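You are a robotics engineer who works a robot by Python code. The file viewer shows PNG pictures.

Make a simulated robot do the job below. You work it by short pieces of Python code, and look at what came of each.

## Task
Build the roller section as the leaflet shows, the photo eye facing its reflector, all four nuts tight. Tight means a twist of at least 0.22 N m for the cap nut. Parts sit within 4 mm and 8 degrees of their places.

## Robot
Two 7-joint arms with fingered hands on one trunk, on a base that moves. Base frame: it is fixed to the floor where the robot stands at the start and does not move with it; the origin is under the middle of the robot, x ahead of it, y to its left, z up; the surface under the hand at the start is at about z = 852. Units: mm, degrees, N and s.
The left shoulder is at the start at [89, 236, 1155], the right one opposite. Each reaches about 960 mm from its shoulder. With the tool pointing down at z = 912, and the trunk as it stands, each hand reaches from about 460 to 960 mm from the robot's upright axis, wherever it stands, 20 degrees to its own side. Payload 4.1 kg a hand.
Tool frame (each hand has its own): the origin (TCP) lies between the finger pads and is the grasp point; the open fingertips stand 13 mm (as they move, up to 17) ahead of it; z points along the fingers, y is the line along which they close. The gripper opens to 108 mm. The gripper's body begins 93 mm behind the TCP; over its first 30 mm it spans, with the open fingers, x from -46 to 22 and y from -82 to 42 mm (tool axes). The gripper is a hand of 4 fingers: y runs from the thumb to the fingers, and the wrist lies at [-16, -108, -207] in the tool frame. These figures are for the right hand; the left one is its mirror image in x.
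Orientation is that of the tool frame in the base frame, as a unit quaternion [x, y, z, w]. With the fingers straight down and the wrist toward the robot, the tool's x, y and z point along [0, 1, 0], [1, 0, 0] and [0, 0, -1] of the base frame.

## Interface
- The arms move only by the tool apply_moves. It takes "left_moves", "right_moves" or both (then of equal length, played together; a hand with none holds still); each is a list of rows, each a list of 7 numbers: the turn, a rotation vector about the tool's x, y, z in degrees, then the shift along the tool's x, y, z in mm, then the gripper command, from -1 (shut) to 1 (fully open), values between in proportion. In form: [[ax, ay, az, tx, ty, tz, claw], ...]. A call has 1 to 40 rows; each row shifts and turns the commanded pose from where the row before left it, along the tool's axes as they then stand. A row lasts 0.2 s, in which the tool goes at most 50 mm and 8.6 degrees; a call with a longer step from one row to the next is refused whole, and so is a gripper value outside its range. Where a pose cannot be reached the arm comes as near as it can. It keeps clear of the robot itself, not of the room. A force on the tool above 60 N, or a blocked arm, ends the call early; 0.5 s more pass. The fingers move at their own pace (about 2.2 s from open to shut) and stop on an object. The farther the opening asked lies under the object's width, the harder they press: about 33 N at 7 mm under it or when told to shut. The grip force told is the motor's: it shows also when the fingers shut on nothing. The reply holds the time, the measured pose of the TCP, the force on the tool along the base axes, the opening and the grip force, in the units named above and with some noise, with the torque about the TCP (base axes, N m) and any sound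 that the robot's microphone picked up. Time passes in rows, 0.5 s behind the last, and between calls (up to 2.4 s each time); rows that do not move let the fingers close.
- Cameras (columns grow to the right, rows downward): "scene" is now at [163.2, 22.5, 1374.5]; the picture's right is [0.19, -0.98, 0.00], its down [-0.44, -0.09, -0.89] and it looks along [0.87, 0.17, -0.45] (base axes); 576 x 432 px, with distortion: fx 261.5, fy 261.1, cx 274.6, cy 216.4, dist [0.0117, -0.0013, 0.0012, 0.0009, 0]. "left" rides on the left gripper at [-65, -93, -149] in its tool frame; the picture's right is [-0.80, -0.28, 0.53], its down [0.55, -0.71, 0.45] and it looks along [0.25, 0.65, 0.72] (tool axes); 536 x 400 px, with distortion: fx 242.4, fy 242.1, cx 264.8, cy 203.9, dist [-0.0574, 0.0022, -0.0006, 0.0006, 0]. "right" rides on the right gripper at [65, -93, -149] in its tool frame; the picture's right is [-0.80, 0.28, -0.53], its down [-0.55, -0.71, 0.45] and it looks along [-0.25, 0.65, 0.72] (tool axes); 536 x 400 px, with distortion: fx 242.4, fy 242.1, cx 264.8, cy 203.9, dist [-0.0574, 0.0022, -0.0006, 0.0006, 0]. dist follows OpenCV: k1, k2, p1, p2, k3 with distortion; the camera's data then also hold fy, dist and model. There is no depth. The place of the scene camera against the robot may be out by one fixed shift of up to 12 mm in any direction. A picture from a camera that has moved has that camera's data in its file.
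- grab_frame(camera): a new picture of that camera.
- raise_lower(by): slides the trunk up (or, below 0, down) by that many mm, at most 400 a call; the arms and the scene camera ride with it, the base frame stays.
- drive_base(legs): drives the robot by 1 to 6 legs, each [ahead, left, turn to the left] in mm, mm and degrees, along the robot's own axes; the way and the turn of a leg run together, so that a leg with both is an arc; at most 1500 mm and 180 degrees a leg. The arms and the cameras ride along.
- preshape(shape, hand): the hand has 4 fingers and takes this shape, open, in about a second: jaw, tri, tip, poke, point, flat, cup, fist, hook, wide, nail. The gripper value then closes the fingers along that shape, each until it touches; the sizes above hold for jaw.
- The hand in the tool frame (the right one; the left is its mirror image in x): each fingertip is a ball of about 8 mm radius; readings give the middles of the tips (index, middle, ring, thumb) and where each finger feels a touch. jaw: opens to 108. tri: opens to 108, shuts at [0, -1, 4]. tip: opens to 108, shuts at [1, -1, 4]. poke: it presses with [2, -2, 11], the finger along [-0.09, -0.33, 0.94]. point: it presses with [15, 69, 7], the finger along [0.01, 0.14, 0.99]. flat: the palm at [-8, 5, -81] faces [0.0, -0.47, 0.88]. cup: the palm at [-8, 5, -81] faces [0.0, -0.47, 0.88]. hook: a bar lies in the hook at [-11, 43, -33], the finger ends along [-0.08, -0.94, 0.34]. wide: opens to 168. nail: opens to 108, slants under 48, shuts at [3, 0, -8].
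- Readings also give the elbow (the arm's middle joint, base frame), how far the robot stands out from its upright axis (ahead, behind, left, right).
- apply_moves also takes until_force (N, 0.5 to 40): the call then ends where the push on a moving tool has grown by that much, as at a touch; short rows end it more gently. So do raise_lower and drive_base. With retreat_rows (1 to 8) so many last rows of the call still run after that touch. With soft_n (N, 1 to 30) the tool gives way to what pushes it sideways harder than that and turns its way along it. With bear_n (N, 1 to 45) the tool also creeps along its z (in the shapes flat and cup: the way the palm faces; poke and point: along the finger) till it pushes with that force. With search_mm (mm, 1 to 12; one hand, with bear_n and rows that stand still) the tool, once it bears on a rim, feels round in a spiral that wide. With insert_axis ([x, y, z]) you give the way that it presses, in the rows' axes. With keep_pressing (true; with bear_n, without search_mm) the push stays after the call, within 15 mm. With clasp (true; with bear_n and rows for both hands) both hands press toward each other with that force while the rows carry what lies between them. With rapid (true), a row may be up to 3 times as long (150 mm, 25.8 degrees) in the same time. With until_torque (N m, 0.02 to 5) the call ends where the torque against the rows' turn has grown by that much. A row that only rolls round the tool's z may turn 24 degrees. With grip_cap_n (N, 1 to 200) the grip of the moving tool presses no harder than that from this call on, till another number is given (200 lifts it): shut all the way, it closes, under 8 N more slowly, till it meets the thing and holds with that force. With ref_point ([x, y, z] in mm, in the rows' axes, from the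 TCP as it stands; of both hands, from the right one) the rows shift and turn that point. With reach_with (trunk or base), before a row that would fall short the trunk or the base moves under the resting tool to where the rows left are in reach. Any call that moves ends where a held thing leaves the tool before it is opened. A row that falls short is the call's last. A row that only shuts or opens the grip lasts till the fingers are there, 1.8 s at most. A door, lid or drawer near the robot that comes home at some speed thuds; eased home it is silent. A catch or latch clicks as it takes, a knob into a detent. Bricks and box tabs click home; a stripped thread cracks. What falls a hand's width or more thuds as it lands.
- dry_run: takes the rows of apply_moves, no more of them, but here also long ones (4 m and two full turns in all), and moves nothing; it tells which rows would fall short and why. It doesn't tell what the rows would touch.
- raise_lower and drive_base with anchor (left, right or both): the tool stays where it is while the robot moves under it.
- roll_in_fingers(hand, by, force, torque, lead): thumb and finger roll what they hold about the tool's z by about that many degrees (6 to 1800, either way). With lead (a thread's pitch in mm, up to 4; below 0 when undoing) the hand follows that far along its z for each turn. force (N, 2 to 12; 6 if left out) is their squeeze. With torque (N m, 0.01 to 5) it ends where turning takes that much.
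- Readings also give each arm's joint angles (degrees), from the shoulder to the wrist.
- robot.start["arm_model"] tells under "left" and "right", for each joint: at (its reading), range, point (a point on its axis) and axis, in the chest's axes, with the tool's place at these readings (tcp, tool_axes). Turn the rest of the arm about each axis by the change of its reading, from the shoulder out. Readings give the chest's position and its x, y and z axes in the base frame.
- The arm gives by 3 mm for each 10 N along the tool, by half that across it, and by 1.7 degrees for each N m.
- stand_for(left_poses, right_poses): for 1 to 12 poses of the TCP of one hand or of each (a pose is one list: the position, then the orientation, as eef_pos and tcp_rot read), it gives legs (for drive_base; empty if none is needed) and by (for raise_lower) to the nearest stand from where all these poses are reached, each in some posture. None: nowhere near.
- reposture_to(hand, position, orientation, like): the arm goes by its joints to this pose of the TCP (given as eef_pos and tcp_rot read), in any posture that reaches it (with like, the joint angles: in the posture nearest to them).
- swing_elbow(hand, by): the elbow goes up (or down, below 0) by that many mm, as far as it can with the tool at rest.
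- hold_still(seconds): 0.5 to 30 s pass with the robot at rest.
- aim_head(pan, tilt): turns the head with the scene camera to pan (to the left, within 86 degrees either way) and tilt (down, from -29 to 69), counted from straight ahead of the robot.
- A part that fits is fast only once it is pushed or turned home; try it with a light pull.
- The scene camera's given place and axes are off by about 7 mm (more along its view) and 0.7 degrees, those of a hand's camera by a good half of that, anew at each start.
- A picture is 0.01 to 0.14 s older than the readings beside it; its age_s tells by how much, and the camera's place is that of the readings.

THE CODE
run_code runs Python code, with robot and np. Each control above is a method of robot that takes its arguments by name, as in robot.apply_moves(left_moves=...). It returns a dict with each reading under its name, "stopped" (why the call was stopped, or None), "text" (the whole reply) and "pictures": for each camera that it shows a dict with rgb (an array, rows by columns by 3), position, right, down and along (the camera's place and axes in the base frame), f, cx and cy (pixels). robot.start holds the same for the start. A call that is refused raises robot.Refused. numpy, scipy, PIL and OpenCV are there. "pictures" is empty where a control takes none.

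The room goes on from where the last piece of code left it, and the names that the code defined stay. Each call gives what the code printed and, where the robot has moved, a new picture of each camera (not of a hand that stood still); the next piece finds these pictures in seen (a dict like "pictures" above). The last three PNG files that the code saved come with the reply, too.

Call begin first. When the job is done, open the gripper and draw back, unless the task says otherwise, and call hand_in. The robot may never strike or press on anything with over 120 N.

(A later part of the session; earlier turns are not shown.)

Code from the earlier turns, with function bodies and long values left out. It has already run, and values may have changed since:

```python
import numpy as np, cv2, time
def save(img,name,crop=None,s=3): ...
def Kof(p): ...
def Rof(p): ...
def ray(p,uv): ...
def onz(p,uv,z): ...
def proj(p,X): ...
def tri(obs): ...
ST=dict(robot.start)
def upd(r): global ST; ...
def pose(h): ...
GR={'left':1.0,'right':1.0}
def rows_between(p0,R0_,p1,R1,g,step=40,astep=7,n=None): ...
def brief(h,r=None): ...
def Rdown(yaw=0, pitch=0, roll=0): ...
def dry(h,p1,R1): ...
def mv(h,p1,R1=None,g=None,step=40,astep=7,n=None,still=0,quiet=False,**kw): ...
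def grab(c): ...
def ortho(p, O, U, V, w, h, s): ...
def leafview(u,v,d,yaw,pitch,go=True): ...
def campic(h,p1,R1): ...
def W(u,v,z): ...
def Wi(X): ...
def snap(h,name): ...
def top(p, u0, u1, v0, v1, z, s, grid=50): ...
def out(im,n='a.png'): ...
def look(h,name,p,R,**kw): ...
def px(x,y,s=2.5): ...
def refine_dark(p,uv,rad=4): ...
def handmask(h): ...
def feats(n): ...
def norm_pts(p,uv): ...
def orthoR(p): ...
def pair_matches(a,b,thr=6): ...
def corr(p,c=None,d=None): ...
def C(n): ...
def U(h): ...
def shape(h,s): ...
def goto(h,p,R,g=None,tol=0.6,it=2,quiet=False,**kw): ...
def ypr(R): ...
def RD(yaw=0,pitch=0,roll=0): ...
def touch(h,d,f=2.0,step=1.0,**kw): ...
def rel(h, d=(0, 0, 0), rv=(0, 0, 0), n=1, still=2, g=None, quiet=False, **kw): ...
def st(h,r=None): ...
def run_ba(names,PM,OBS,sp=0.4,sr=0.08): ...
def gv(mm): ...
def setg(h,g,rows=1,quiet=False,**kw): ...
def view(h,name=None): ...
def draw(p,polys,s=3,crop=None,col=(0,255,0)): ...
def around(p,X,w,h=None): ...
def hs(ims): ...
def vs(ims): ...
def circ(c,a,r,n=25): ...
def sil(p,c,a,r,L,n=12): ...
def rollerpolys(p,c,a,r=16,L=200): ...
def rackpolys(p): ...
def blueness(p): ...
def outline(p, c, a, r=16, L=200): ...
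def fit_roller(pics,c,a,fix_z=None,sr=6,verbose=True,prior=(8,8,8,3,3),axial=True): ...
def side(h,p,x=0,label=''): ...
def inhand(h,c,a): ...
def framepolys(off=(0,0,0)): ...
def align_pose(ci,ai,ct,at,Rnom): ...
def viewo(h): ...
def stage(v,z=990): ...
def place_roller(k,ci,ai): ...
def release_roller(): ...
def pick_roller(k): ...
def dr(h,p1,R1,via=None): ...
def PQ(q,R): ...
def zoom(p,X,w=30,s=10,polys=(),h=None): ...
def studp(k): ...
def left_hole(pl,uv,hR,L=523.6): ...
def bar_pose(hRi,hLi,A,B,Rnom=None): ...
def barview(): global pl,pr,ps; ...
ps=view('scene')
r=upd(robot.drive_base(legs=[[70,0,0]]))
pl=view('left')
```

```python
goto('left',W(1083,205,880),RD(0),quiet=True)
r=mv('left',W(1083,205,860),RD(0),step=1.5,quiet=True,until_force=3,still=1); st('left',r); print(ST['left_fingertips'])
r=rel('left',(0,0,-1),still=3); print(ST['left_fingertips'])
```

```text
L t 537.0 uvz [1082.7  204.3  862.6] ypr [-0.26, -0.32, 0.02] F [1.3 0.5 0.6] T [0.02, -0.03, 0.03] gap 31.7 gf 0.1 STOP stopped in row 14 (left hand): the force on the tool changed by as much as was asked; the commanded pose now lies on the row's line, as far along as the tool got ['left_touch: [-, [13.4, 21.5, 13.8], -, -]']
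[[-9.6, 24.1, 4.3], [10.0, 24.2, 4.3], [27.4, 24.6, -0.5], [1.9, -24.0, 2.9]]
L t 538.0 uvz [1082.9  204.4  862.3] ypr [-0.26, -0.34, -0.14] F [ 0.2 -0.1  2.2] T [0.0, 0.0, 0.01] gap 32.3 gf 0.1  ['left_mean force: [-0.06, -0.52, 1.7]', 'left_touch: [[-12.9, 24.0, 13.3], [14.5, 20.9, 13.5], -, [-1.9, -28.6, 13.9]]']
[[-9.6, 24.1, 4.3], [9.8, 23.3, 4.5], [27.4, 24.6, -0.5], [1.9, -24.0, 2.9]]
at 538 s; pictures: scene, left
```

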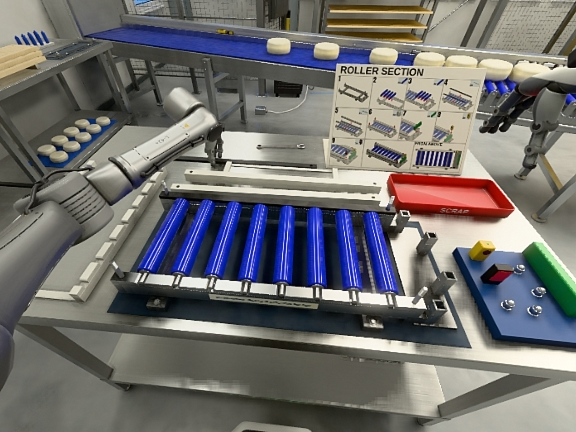

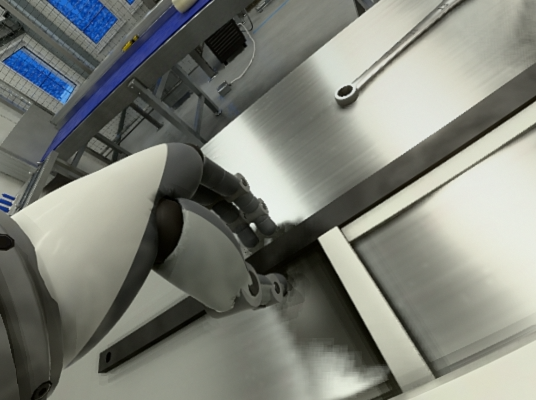

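```python
r=setg('left',-1,rows=3,grip_cap_n=10)
if ST['left_finger_gap']>9:
    r=rel('left',(0,0,1.5),still=2)
    r=rel('left',(4,55,0),n=12,still=2,until_force=6); print(ST['left_fingertips'])
upd(robot.hold_still(seconds=0.5));pl=view('left')
out(top(pl,1020,1130,-100,520,856,2.4))
```

```text
L t 539.1 uvz [1082.8  204.4  862.9] ypr [-0.35, -0.32, 0.02] F [ 2.7 -0.3  2.1] T [0.01, 0.01, -0.02] gap 15.7 gf 7.2  ['left_mean force: [0.53, 0.01, 1.94]', 'left_touch: [[-9.4, 10.7, 7.9], -, [26.7, 7.9, 4.2], [-0.2, -15.0, 7.7]]']
[[-9.0, 15.1, 5.5], [9.4, 15.8, 5.0], [27.1, 13.2, 0.9], [0.3, -18.9, 2.9]]
L t 540.2 uvz [1082.4  204.7  863. ] ypr [-0.35, -0.41, -0.05] F [ 0.1  0.3 -0.6] T [0.04, 0.01, -0.04] gap 15.7 gf 10.3  ['left_mean force: [0.26, 0.13, -0.83]', 'left_touch: [[-8.1, 9.2, 4.0], [10.5, 9.3, 3.5], [26.7, 8.2, 4.6], [0.1, -12.0, 4.8]]']
L t 543.5 uvz [1085.9  259.6  862.3] ypr [-0.26, -0.48, 0.04] F [ 0.8 -1.3  2.2] T [-0.05, 0.02, 0.0] gap 15.6 gf 9.6  ['left_mean force: [0.79, -0.7, 2.21]', 'left_touch: [[-9.0, 10.0, 4.5], [10.2, 9.7, 4.0], [27.0, 8.0, 4.2], [1.1, -10.9, 5.5]]']
[[-8.1, 15.2, 3.7], [9.6, 14.9, 4.3], [27.2, 11.5, 0.4], [0.2, -16.9, 3.0]]
at 544 s; pictures: scene, left, a.png
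```

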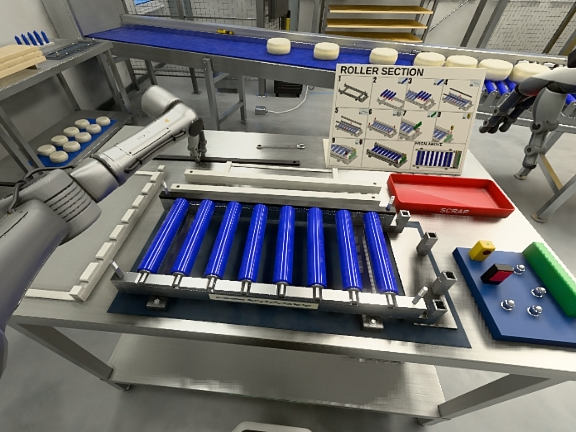

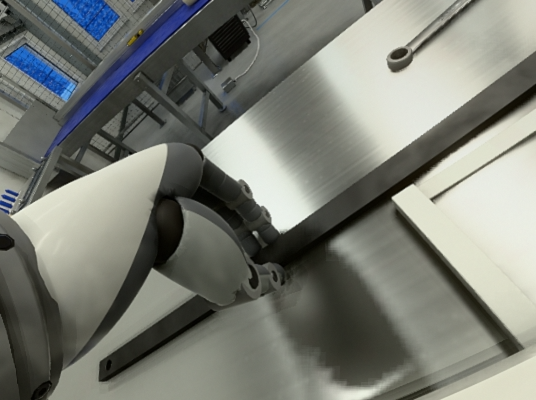

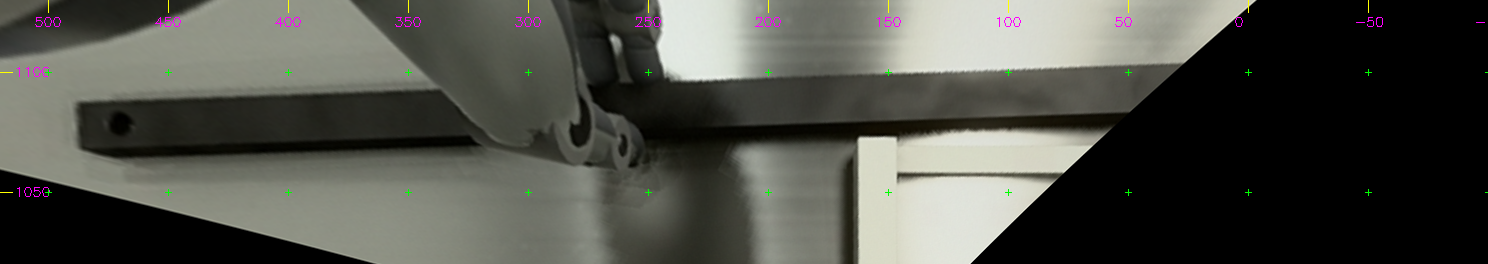

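```python
setg('left',gv(33),rows=2,quiet=True)
rel('left',(0,0,20),n=3,still=1,quiet=True)
goto('left',W(1088,203,885),RD(0))
upd(robot.hold_still(seconds=0.5));pl=view('left')
out(top(pl,1020,1130,-100,520,856,2.4))
```

```text
L t 548.8 uvz [1085.6  203.1  884.5] ypr [-0.35, -0.09, -0.07] F [ 0.1 -0.5 -0.3] T [-0.0, -0.03, 0.01] gap 33.8 gf 0.0
at 549 s; pictures: scene, left, a.png
```

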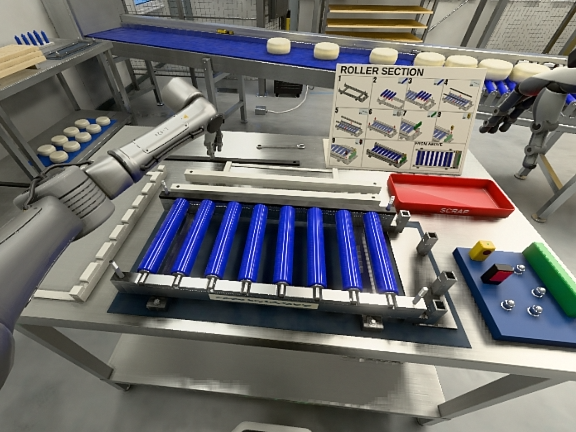

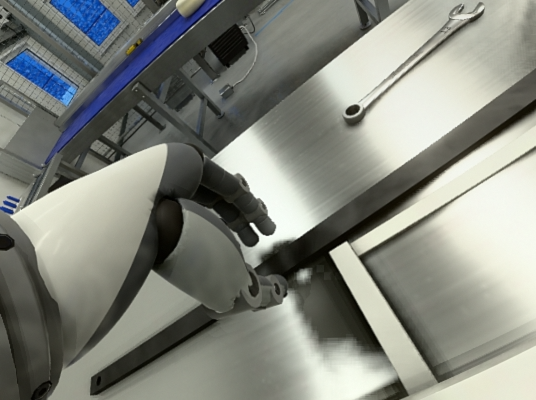

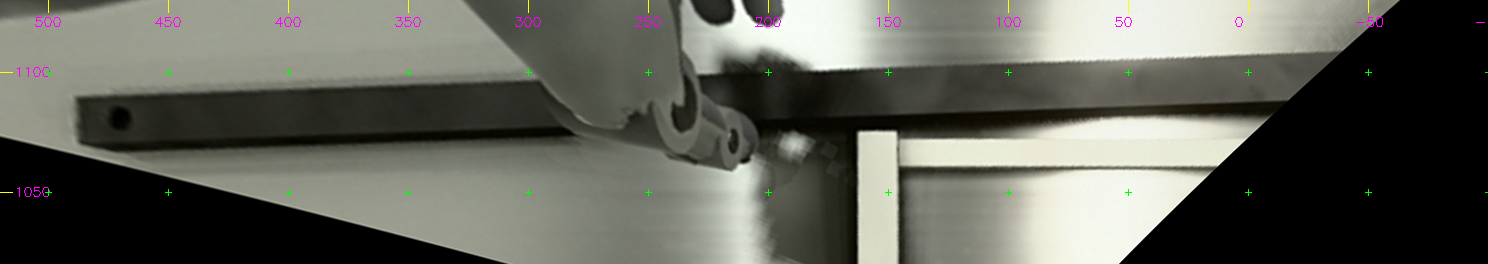

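```python
goto('left',W(1089,204,878),RD(0),quiet=True)
r=mv('left',W(1089,204,860),RD(0),step=1.5,quiet=True,until_force=3,still=1); st('left',r)
r=rel('left',(0,0,-0.5),still=2)
r=setg('left',-1,rows=3,grip_cap_n=10)
r=setg('left',-1,rows=3,grip_cap_n=18)
r=rel('left',(0,0,12),n=4,still=3)
r=rel('left',(0,0,50),n=6,still=3); print(ST['left_fingertips'])
```

```text
L t 553.9 uvz [1088.7  205.1  862.1] ypr [-0.35, 0.02, 0.32] F [0.4 0.4 2.8] T [-0.01, 0.04, -0.02] gap 33.8 gf 0.1  ['left_touch: [[-12.3, 25.1, 12.9], -, -, [-1.8, -28.2, 13.7]]']
L t 554.7 uvz [1088.9  205.3  862.1] ypr [-0.35, -0.06, 0.25] F [-0.9 -1.3  4.6] T [-0.03, 0.13, 0.02] gap 33.9 gf 0.1  ['left_mean force: [-0.04, -0.9, 4.19]', 'left_touch: [[-13.5, 25.5, 12.2], -, -, [-1.9, -28.0, 13.1]]']
L t 555.8 uvz [1089.   205.2  863.6] ypr [-0.35, -0.06, 0.25] F [-0.9  0.4  6.3] T [0.01, 0.14, 0.03] gap 11.4 gf 5.7  ['left_mean force: [-1.09, -0.23, 4.95]', 'left_touch: [[-9.5, 6.8, 4.7], [9.7, 7.3, 4.7], -, [-2.5, -21.8, 11.3]]']
[[-8.8, 13.7, 4.8], [10.2, 13.3, 5.0], [26.7, 11.5, 0.2], [0.5, -20.4, 3.8]]
L t 556.9 uvz [1088.2  206.8  862.8] ypr [-0.35, 0.11, 0.4] F [-2.   1.   4.7] T [0.02, 0.02, -0.02] gap 12.9 gf 18.1  ['left_mean force: [-1.37, 0.22, 4.57]', 'left_touch: [[-10.0, 8.7, 4.1], [9.2, 6.5, 4.5], [26.8, 5.8, 4.1], [1.0, -13.7, 3.2]]']
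[[-9.1, 13.1, 4.5], [8.5, 11.3, 3.7], [27.3, 8.4, 0.8], [1.0, -18.0, 3.3]]
L t 558.6 uvz [1088.9  204.6  873.5] ypr [-0.35, 0.1, 0.24] F [-0.3 -0.1 -0.6] T [0.01, 0.03, -0.01] gap 0.0 gf 6.1 STOP stopped in row 7 (left hand): the held thing left the tool; the commanded pose is now the measured one ['left_mean force: [0.36, 0.26, 0.53]']
L t 560.9 uvz [1090.1  204.8  922.1] ypr [-0.35, 0.1, 0.24] F [-0.7  0.2 -0.7] T [-0.02, 0.0, 0.03] gap 0.0 gf 17.9  ['left_mean force: [-0.01, -0.01, 0.19]']
[[-8.5, 5.9, 4.8], [11.1, -0.5, 2.3], [27.0, 3.7, -0.4], [-2.1, -0.8, 1.9]]
at 561 s; pictures: scene, left
```

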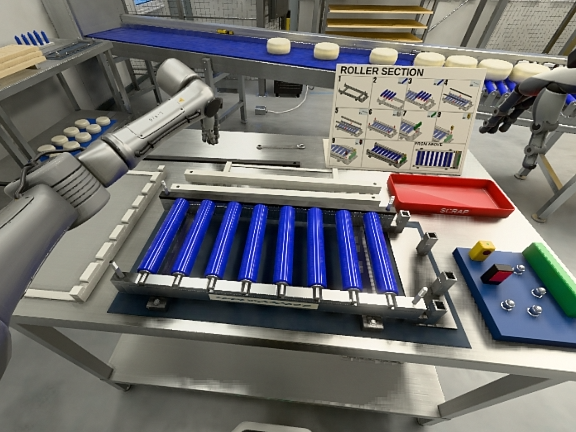

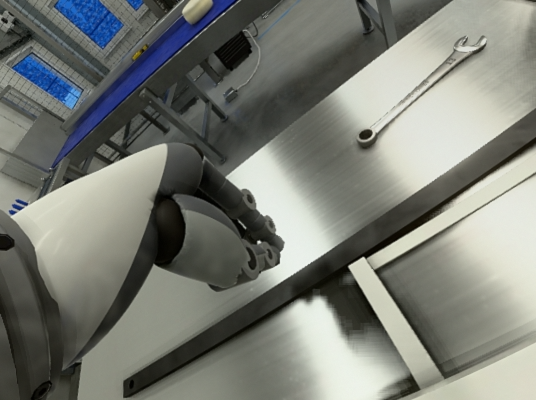

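```python
shape('left','nail')
goto('left',W(1089,205,895),RD(0),g=gv(32)); print(ST['left_fingertips'])
upd(robot.hold_still(seconds=0.5));pl=view('left')
out(top(pl,1020,1130,-100,520,856,2.4))
```

```text
[[-1.1, 55.4, 5.8], [10.1, -6.5, -47.4], [27.7, -10.2, -57.6], [6.7, -58.3, 2.8]] 103.6
L t 564.3 uvz [1090.   204.4  894.9] ypr [0.06, -0.0, 0.0] F [-0.7  0.  -0.2] T [-0.02, 0.02, 0.0] gap 33.1 gf 0.1  
[[0.1, 23.9, -7.2], [10.2, -4.0, -50.8], [27.5, -7.8, -60.3], [-0.4, -25.3, -9.2]]
at 565 s; pictures: scene, left, a.png
```

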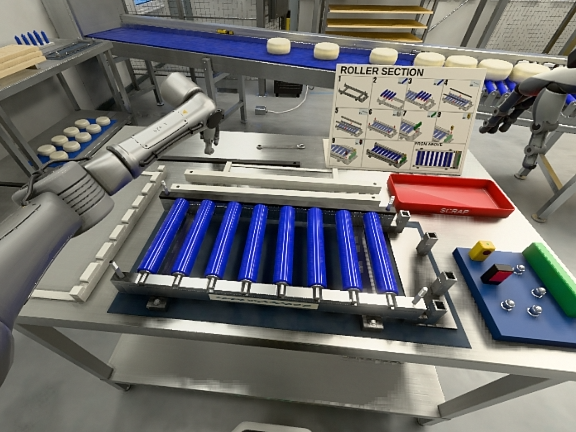

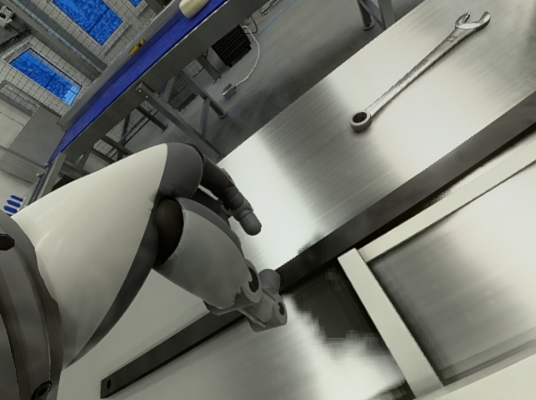

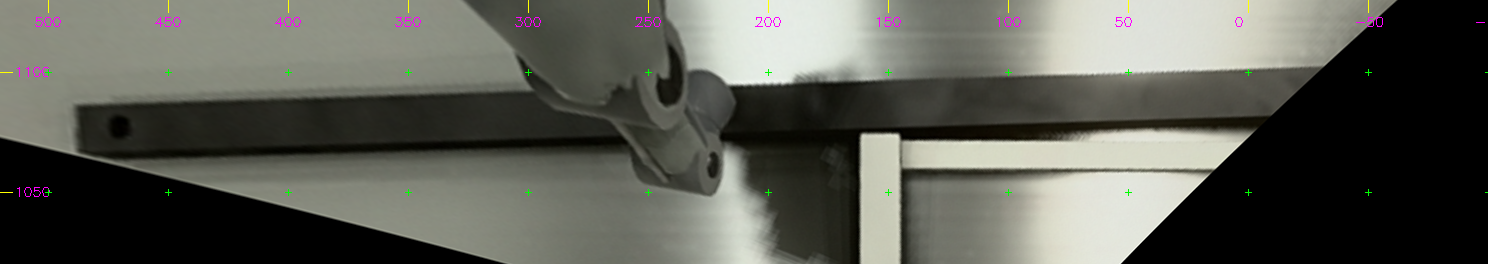

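```python
goto('left',W(1085.5,206.5,868),RD(1.8),g=gv(31))
r=mv('left',W(1085.5,206.5,846),RD(1.8),step=1.5,quiet=True,until_force=2.5,still=1); st('left',r)
r=setg('left',GR['left'],rows=3,bear_n=3)
r=setg('left',-1,rows=8,bear_n=3,grip_cap_n=5)
pl=view('left');out(draw(pl,[],6,(190,180,360,340)))
```

```text
L t 566.7 uvz [1085.1  205.1  866.5] ypr [2.17, 0.31, -0.19] F [-0.3 -0.4 -1. ] T [-0.03, 0.02, 0.0] gap 31.4 gf 0.0  
L t 569.9 uvz [1087.3  207.8  850.6] ypr [1.53, 0.29, -0.35] F [-0.  -0.1  0.7] T [0.0, 0.01, 0.02] gap 31.6 gf 0.1 STOP stopped in row 13 (left hand): the force on the tool changed by as much as was asked; the commanded pose now lies on the row's line, as far along as the tool got ['left_touch: [[-5.0, 21.6, 0.7], -, -, -]']
L t 570.6 uvz [1086.5  207.1  851.3] ypr [1.6, 0.38, -0.28] F [ 0.4 -0.3  3.7] T [-0.01, -0.04, 0.0] gap 30.9 gf 0.0  ['left_mean force: [0.26, -0.4, 2.6]', 'left_touch: [[-4.7, 21.1, 1.0], -, -, -]']
[[-0.3, 22.8, -7.3], [10.2, -4.0, -50.8], [27.5, -7.8, -60.3], [0.0, -24.4, -8.6]]
L t 573.5 uvz [1087.   206.4  849.6] ypr [1.53, 0.22, -0.26] F [-0.5 -0.3  3.7] T [-0.02, -0.05, -0.01] gap 17.1 gf 4.7  ['left_mean force: [-0.43, -0.11, 2.55]', 'left_touch: [[-4.1, 7.8, -4.7], -, -, [0.1, -12.8, -9.0]]']
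[[-2.4, 12.0, -8.0], [9.0, -3.2, -61.0], [26.7, -5.4, -68.3], [0.5, -19.8, -9.0]]
at 574 s; pictures: scene, left, a.png
```

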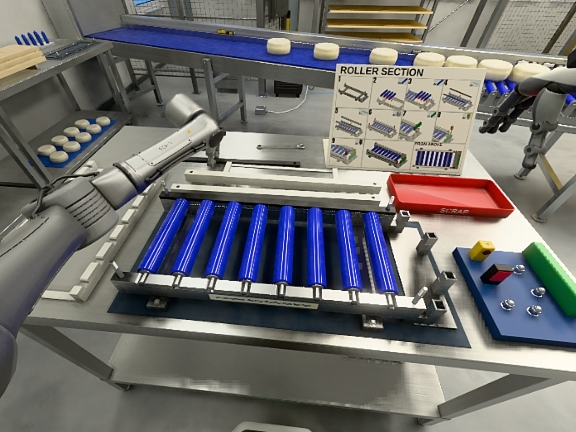

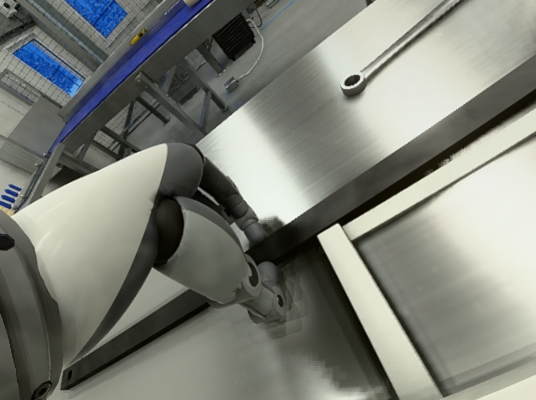

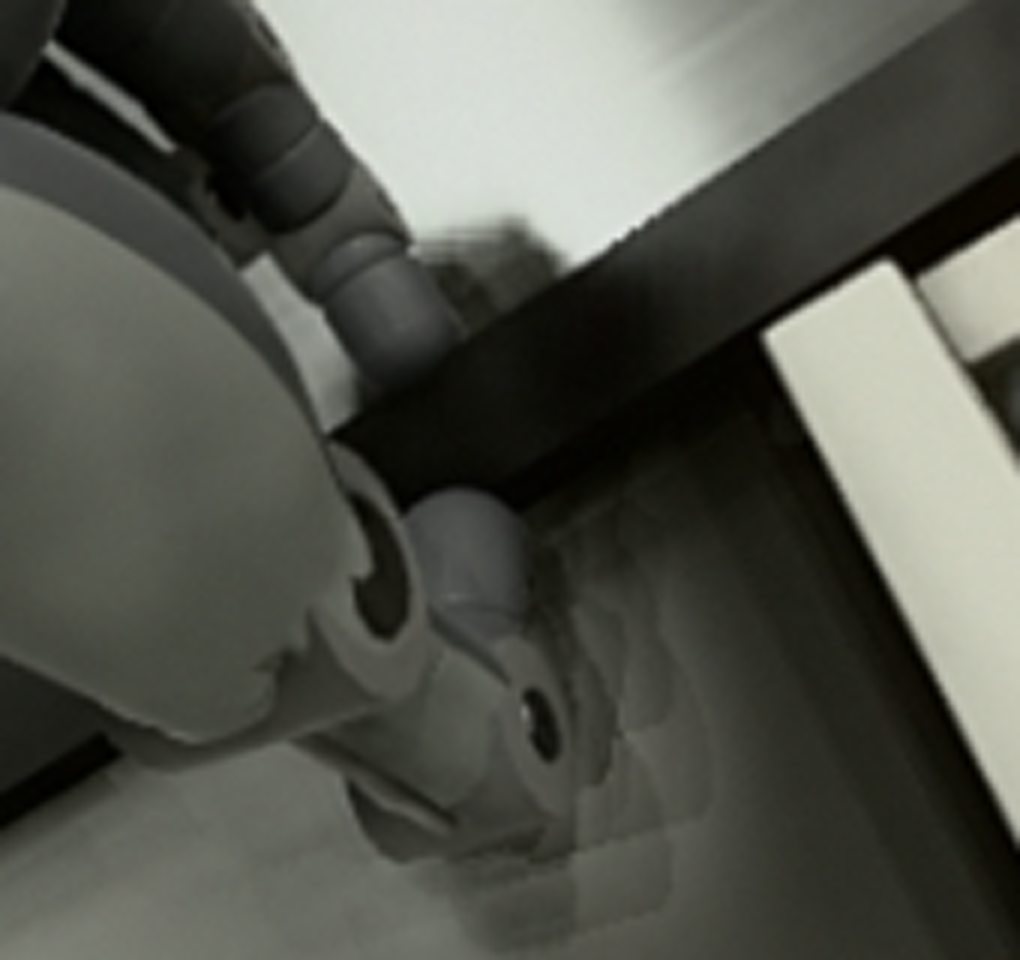

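```python
r=rel('left',(0,0,8),n=2,still=5); print(ST['left_fingertips'])
ps=view('scene');pl=view('left')
out(vs([draw(ps,[],8,(130,140,320,185)),draw(pl,[],2.8,(0,60,536,400))]))
```

```text
L t 575.4 uvz [1085.3  207.8  855.8] ypr [1.53, 0.22, -0.26] F [ 0.4 -0.7 -2.1] T [0.0, 0.01, -0.01] gap 16.2 gf 4.8  ['left_mean force: [-0.21, -0.12, -1.64]', 'left_touch: [[-2.8, 6.7, -7.8], -, -, [0.0, -13.5, -8.3]]']
[[-3.5, 13.1, -7.7], [9.0, -3.2, -61.0], [26.7, -5.4, -68.3], [-0.3, -18.9, -8.5]]
at 575 s; pictures: scene, left, a.png
```

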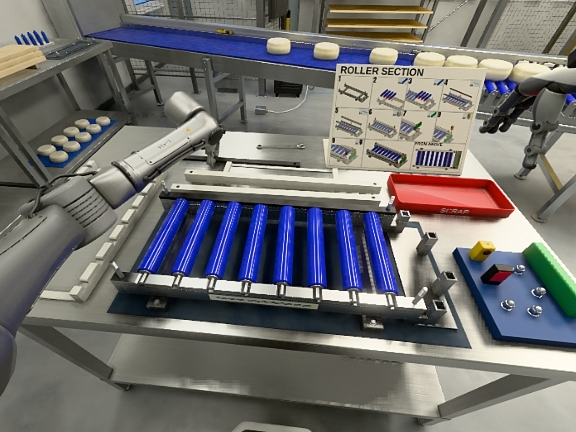

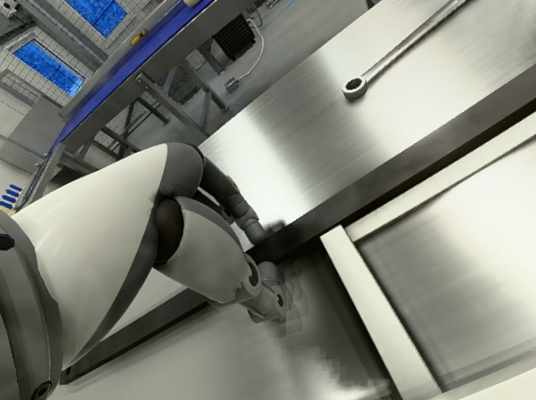

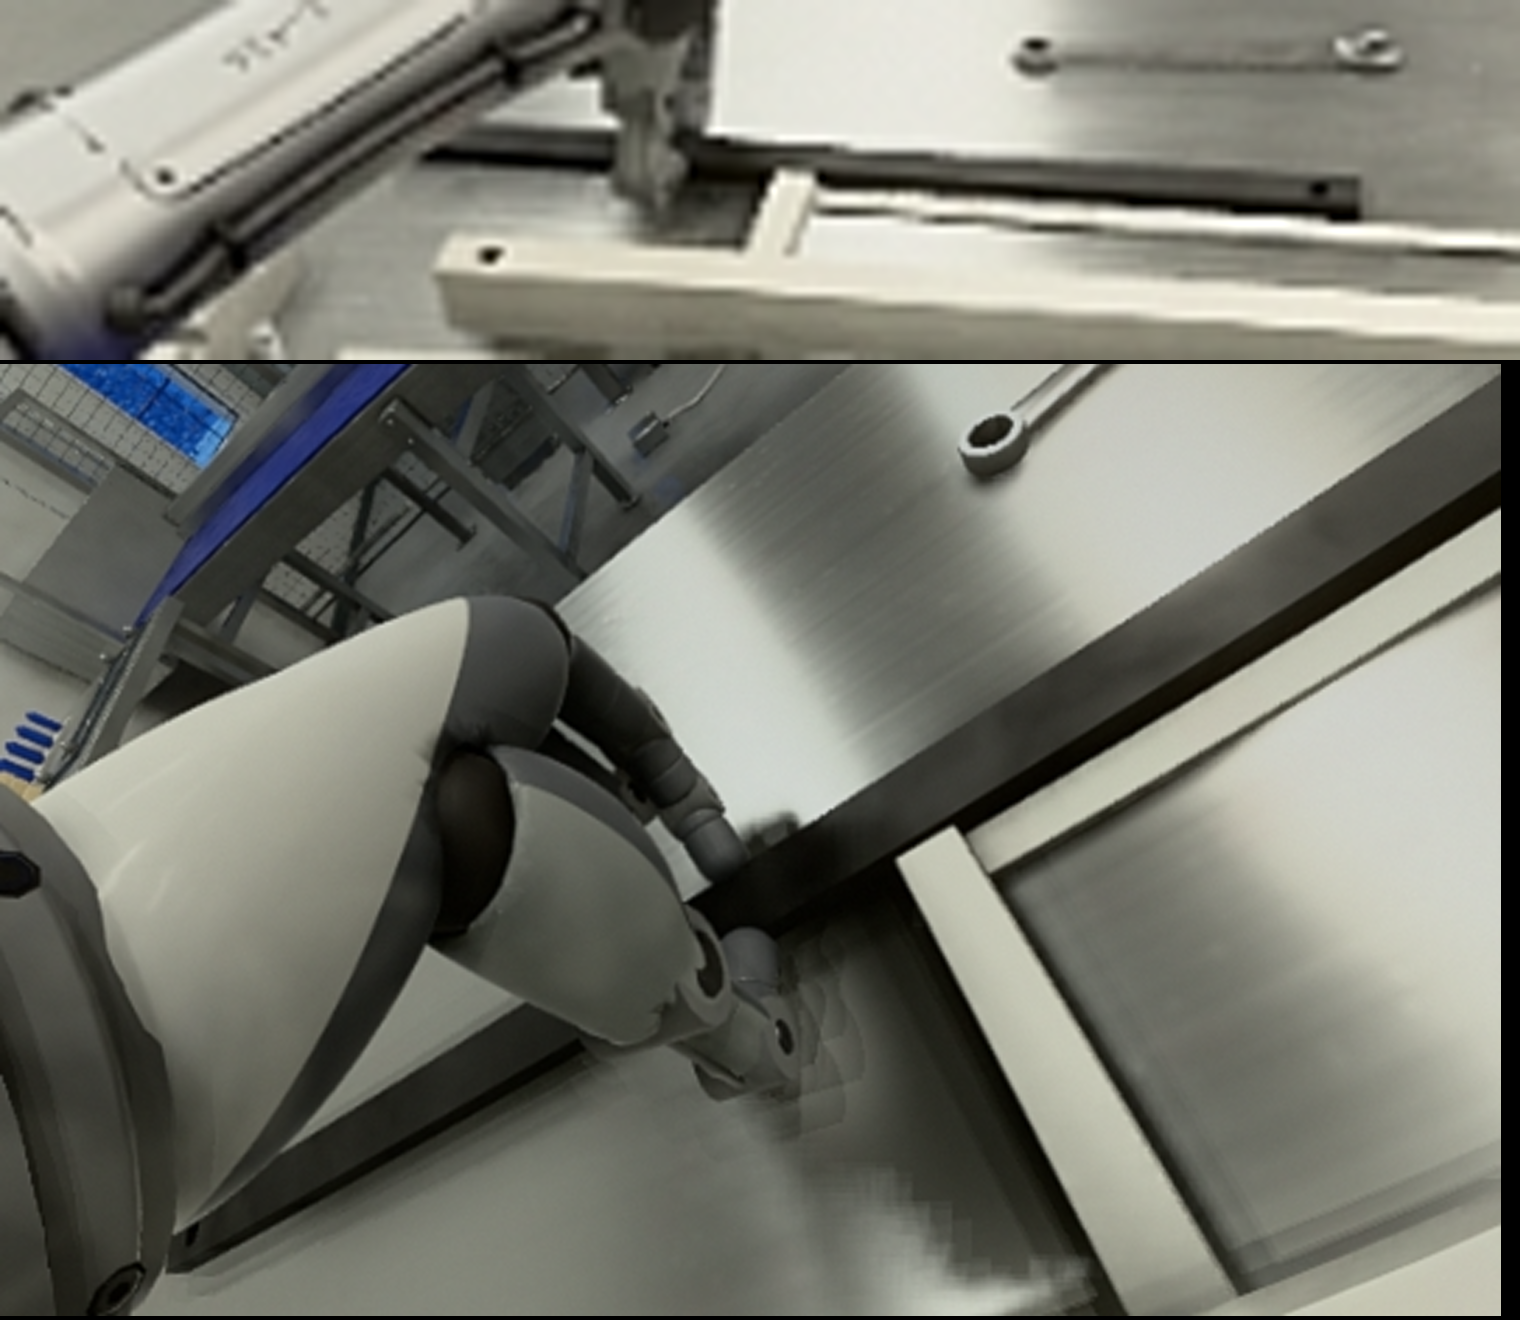

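```python
r=setg('left',-1,rows=3,grip_cap_n=9)
r=rel('left',(0,0,20),n=5,still=5); print(ST['left_fingertips'])
ps=view('scene');pl=view('left')
t,R=pose('left')
ln=[np.array([W(1086,v,z) for v in(-72,486)]) for z in(858,870,882)]
out(vs([draw(ps,ln,8,(130,135,320,185)),draw(pl,[],2.0,(0,60,536,400))]))
```

```text
L t 576.5 uvz [1085.3  207.8  855.7] ypr [1.53, 0.22, -0.26] F [-0.3 -0.4 -1.8] T [-0.02, -0.01, 0.01] gap 15.7 gf 8.9  ['left_mean force: [-0.04, -0.02, -1.26]', 'left_touch: [[-2.0, 6.9, -8.2], -, -, [-0.9, -12.8, -7.8]]']
[[-2.8, 12.0, -7.7], [8.6, -1.9, -64.1], [27.1, -4.2, -71.0], [-1.3, -18.8, -8.6]]
L t 579.0 uvz [1086.3  207.8  875.4] ypr [1.53, 0.22, -0.26] F [ 0.1 -0.6 -0.9] T [0.01, 0.04, -0.02] gap 15.9 gf 9.0  ['left_mean force: [0.01, 0.08, -1.39]', 'left_touch: [[-3.2, 7.0, -7.7], -, -, [-1.3, -13.9, -8.4]]']
[[-2.8, 12.0, -7.7], [8.6, -1.9, -64.1], [27.1, -4.2, -71.0], [-1.3, -18.8, -8.6]]
at 579 s; pictures: scene, left, a.png
```

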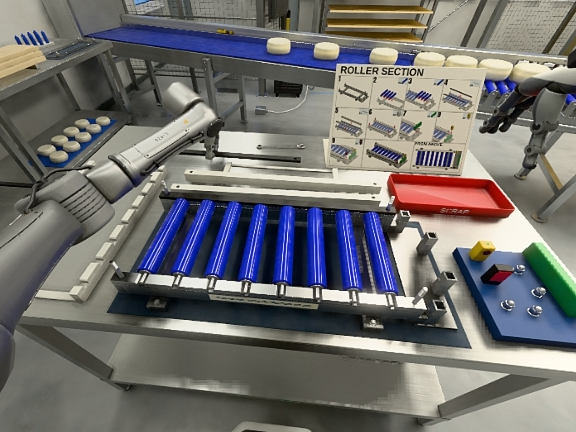

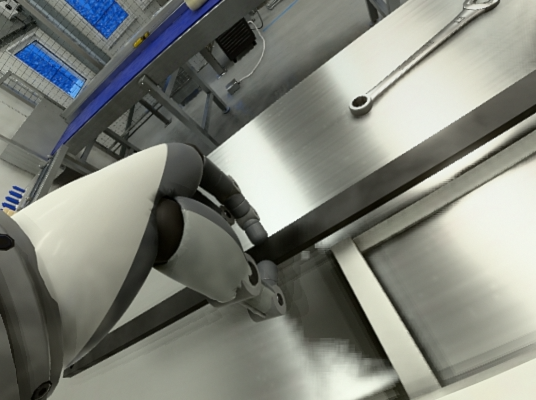

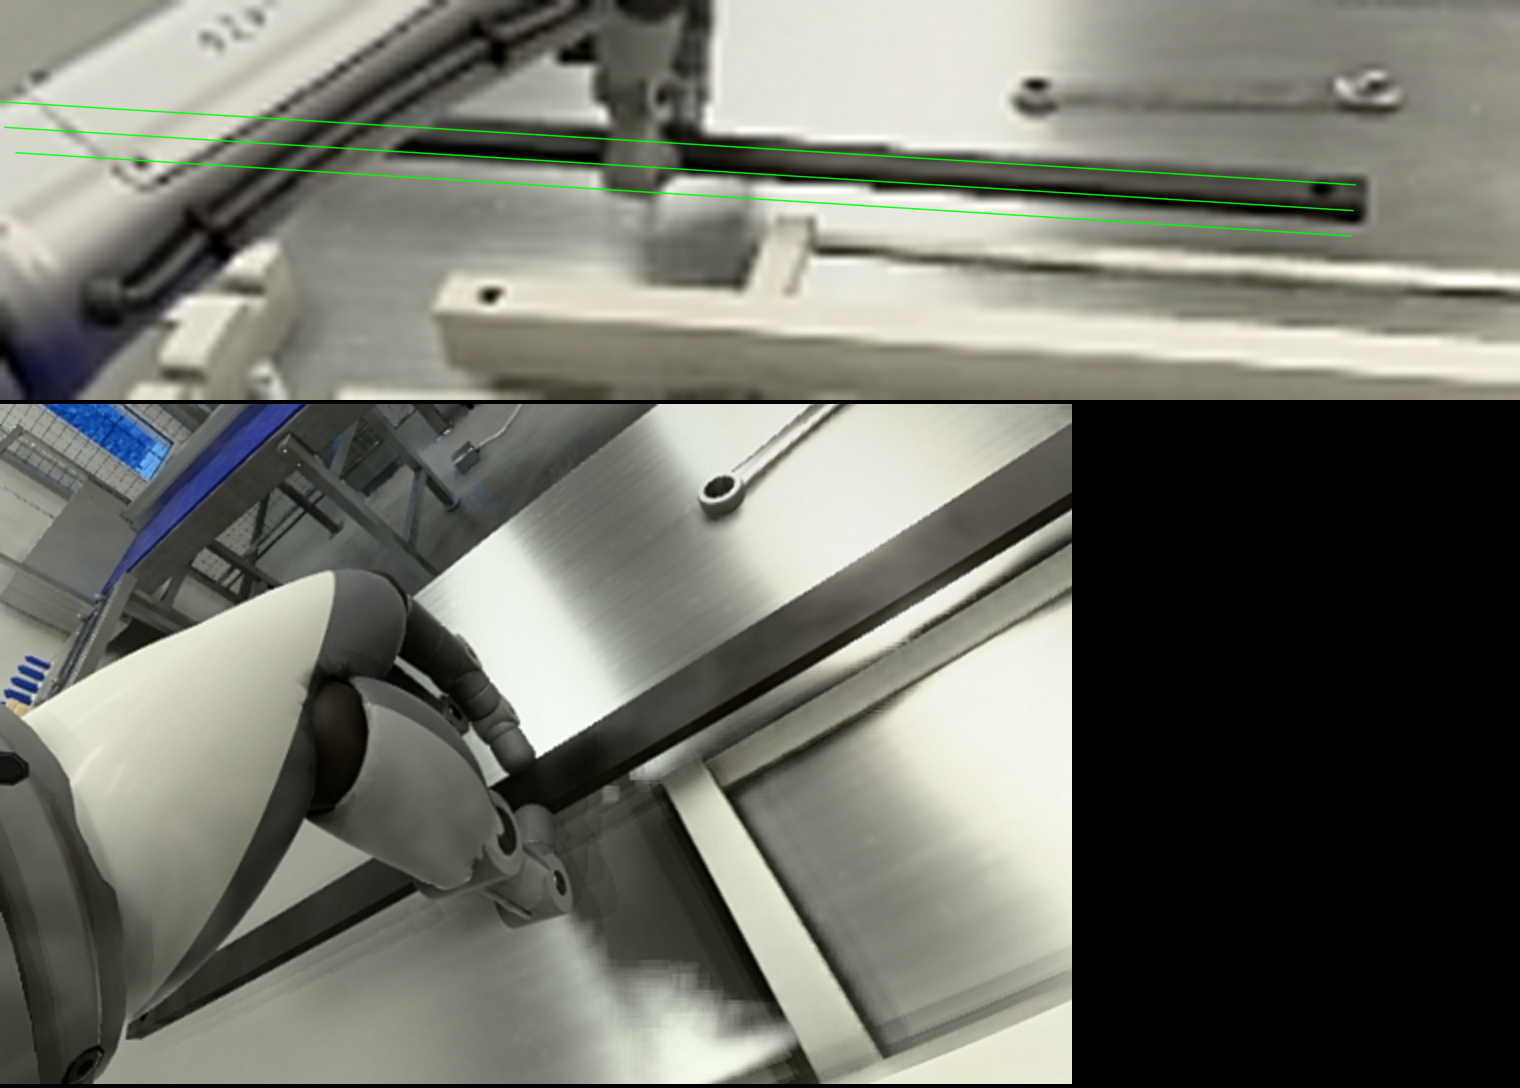

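```python
r=rel('left',(0,0,8),n=2,still=0,quiet=True)
r=mv('left',W(1044,207,884),RD(0),step=6,astep=0.3,quiet=True,still=1); st('left',r)
pl=view('left'); im1=top(pl,960,1110,-320,520,893,1.8)
if not r['stopped']:
    r=mv('left',W(1044,100,884),RD(0),step=8,quiet=True,still=1,until_force=3); st('left',r)
pl=view('left');ps=view('scene')
out(vs([im1,top(pl,960,1110,-320,520,893,1.8),draw(ps,[],6,(140,135,390,200))]))
```

```text
L t 582.2 uvz [1042.9  205.6  882.9] ypr [0.22, -0.09, -0.07] F [-0.4  0.1 -0.6] T [0.0, 0.01, 0.01] gap 15.4 gf 9.4  ['left_touch: [[-2.3, 6.8, -8.2], -, -, [-0.9, -12.6, -7.7]]']
L t 587.1 uvz [1043.6  100.9  885.7] ypr [-0.26, -0.24, 0.1] F [ 0.6  0.1 -0.8] T [-0.0, -0.01, 0.02] gap 15.1 gf 9.2  ['left_touch: [[-3.1, 7.2, -7.7], -, -, [-1.2, -12.8, -6.6]]']
at 587 s; pictures: scene, left, a.png
```

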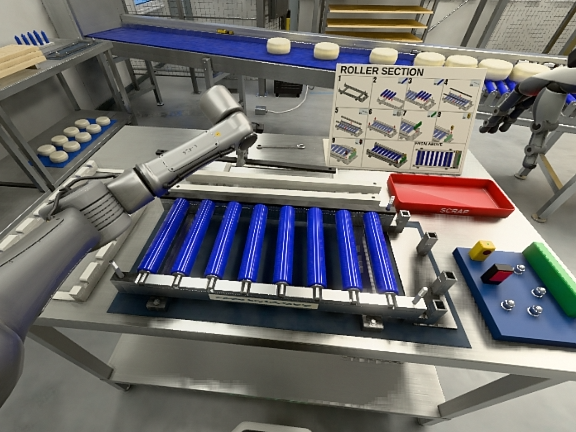

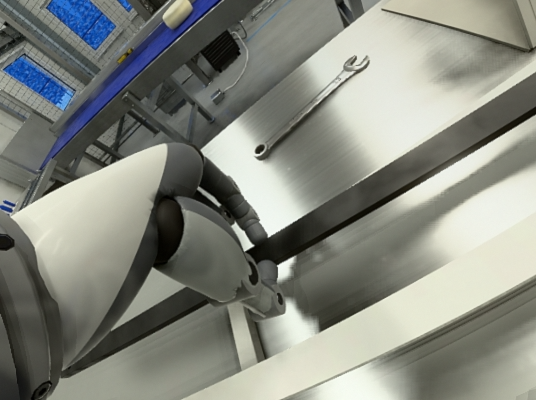

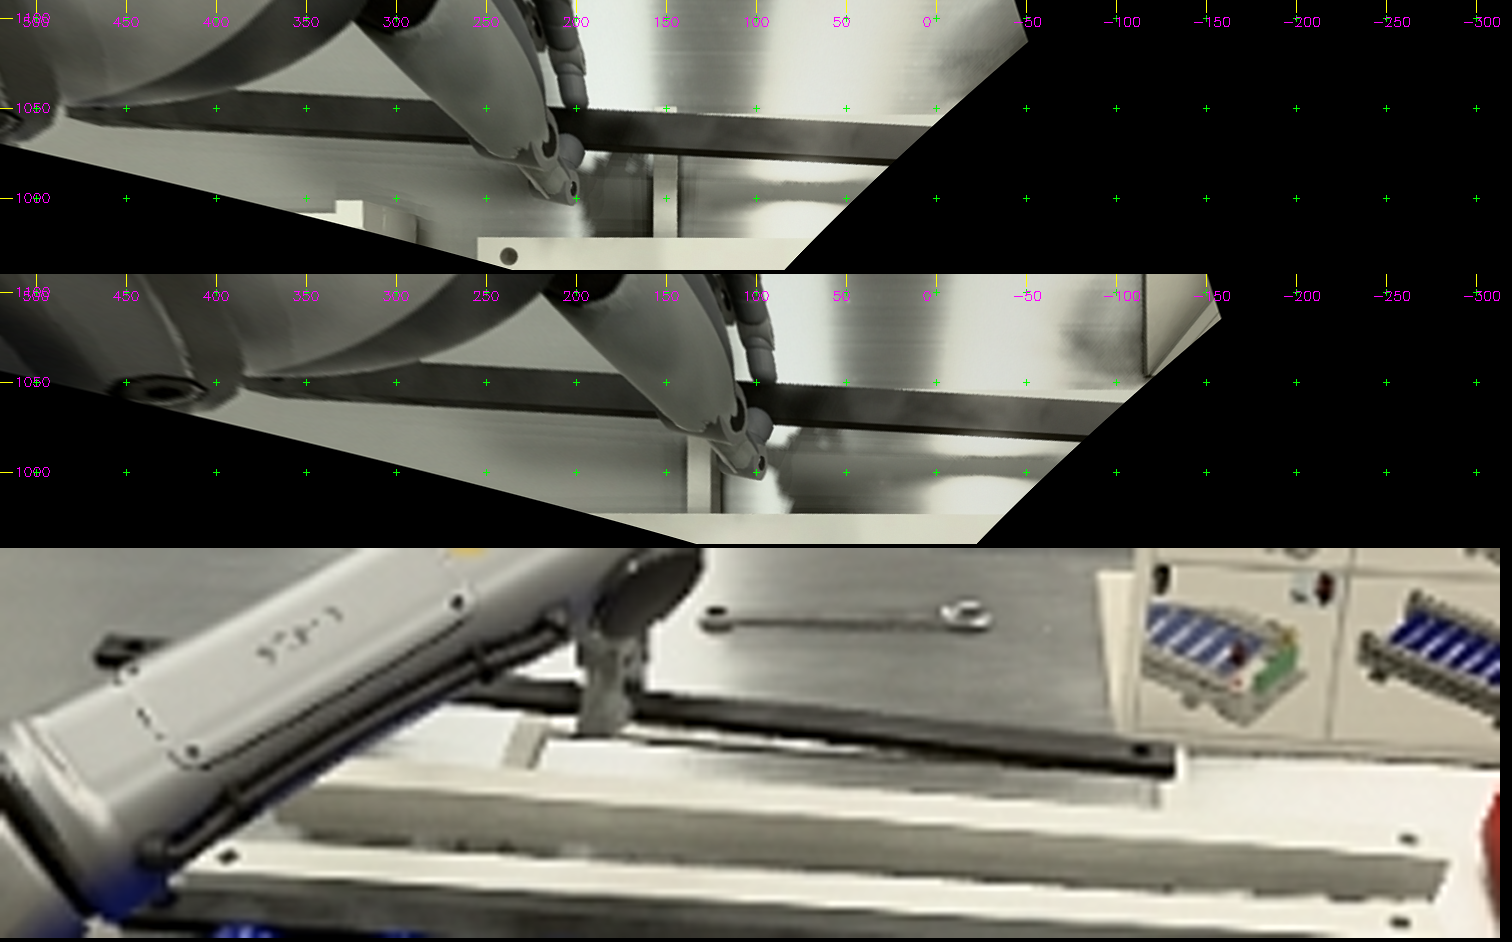

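```python
r=mv('left',W(1040,-18,884),RD(2.3),step=8,quiet=True,still=1,until_force=3); st('left',r)
if not r['stopped']:
    r=mv('left',W(1040,-18,857),RD(2.3),step=1.5,quiet=True,still=1,until_force=2.5); st('left',r)
pl=view('left');ps=view('scene')
out(vs([top(pl,960,1110,-320,320,871,2.3),draw(ps,[],6,(140,135,390,200))]))
```

```text
L t 592.6 uvz [1039.2  -18.   885. ] ypr [2.01, 0.48, -0.05] F [ 0.8 -0.  -1.6] T [0.03, -0.0, 0.0] gap 15.0 gf 9.0  ['left_touch: [[1.0, 6.9, -2.9], -, -, [3.8, -13.6, -0.8]]']
L t 595.7 uvz [1039.4  -17.6  868. ] ypr [2.26, -0.0, 0.0] F [ 0.5 -0.5 -1.5] T [-0.01, 0.01, 0.01] gap 13.8 gf 8.7 STOP stopped in row 13 (left hand): the force on the tool changed by as much as was asked; the commanded pose now lies on the row's line, as far along as the tool got ['left_touch: [[0.3, 7.7, -2.8], -, -, [3.4, -12.6, -1.8]]']
at 596 s; pictures: scene, left, a.png
```

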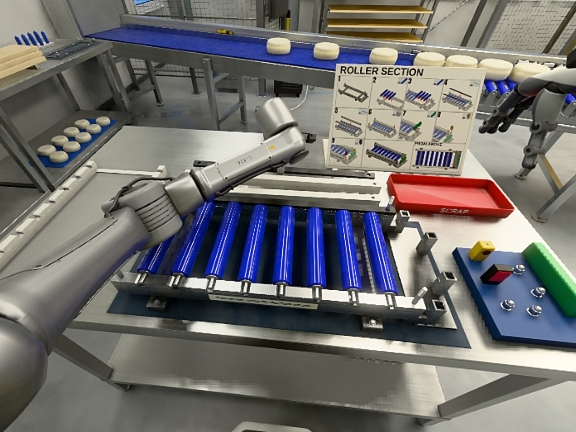

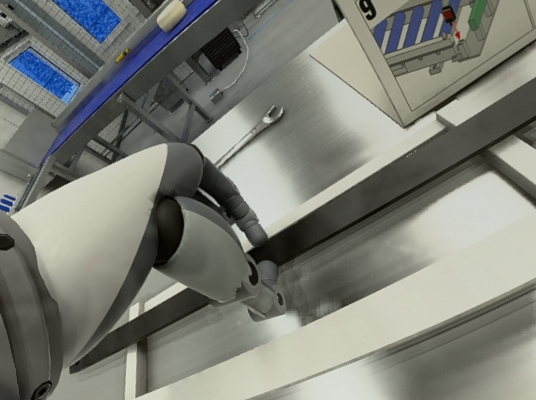

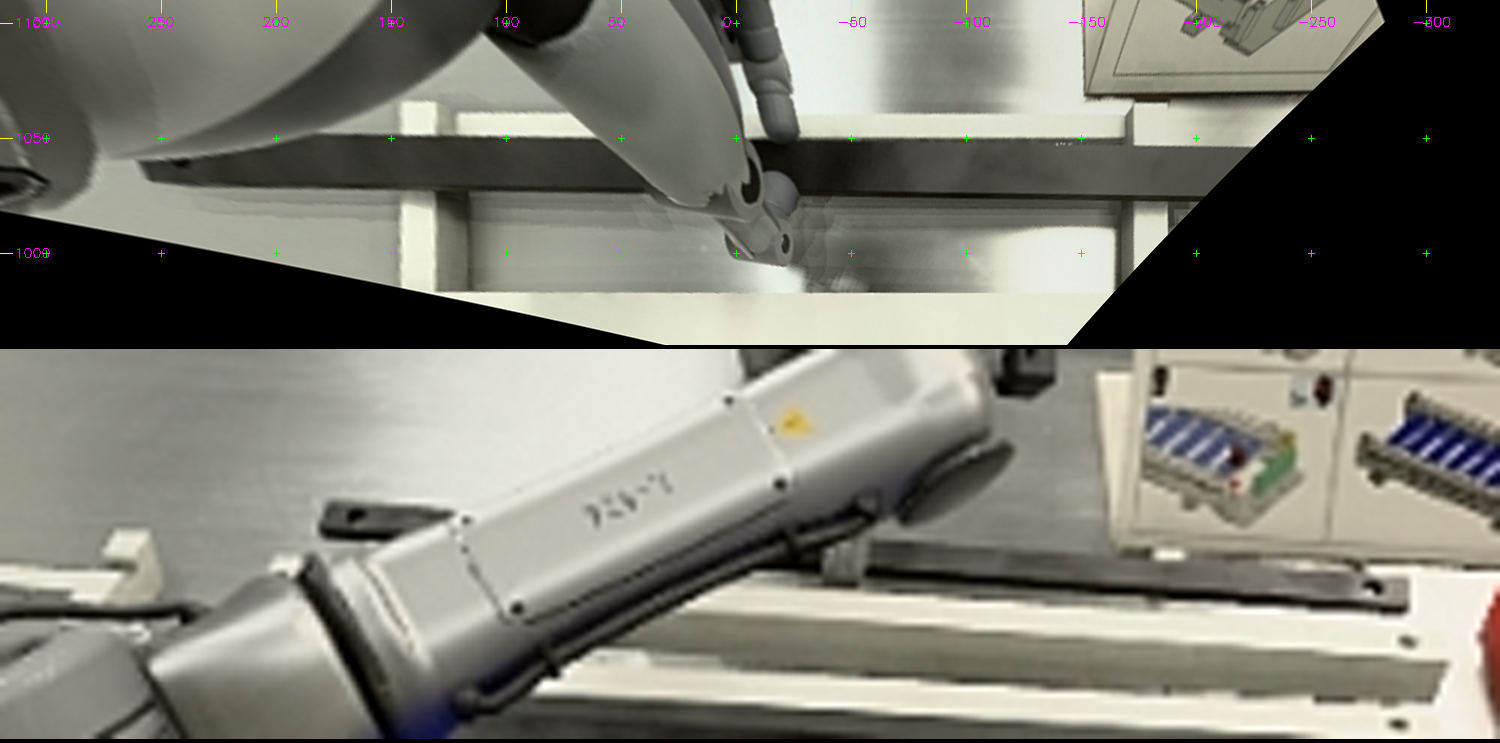

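```python
r=rel('left',(0,0,-2.5),n=2,still=3)
setg('left',gv(30),rows=3)
rel('left',(0,0,30),n=4,still=0,quiet=True);rel('left',(0,0,60),n=2,still=0,quiet=True)
shape('left','jaw')
goto('left',W(1038,-22,910),RD(0,0),g=gv(31))
upd(robot.hold_still(seconds=0.5));pl=view('left')
out(top(pl,960,1110,-320,320,871,2.3))
```

```text
L t 597.2 uvz [1039.6  -17.5  867.5] ypr [2.33, 0.09, 0.07] F [-0.7 -0.1  3.8] T [-0.0, 0.05, 0.06] gap 15.1 gf 8.9  ['left_mean force: [-0.63, 0.17, 3.36]', 'left_touch: [[-0.9, 7.1, -4.4], -, -, [2.1, -13.3, -1.5]]']
L t 599.6 uvz [1039.4  -17.7  867.6] ypr [2.26, 0.09, 0.07] F [-1.   0.3  1.3] T [0.01, 0.01, 0.03] gap 30.3 gf 0.1  ['left_mean force: [-0.06, 0.04, -0.11]']
[[-1.3, 23.6, -7.2], [8.4, -3.8, -50.7], [26.9, -7.5, -59.6], [-0.3, -24.6, -9.2]]
[[-8.2, 60.1, 3.8], [10.1, 58.2, 4.3], [29.4, 57.3, 0.8], [6.8, -59.2, 1.6]] 103.4
L t 604.9 uvz [1038.4  -22.8  909.6] ypr [0.06, -0.17, -0.15] F [ 0.1 -0.4  0.6] T [0.02, 0.03, 0.0] gap 31.7 gf 0.0
at 605 s; pictures: scene, left, a.png
```

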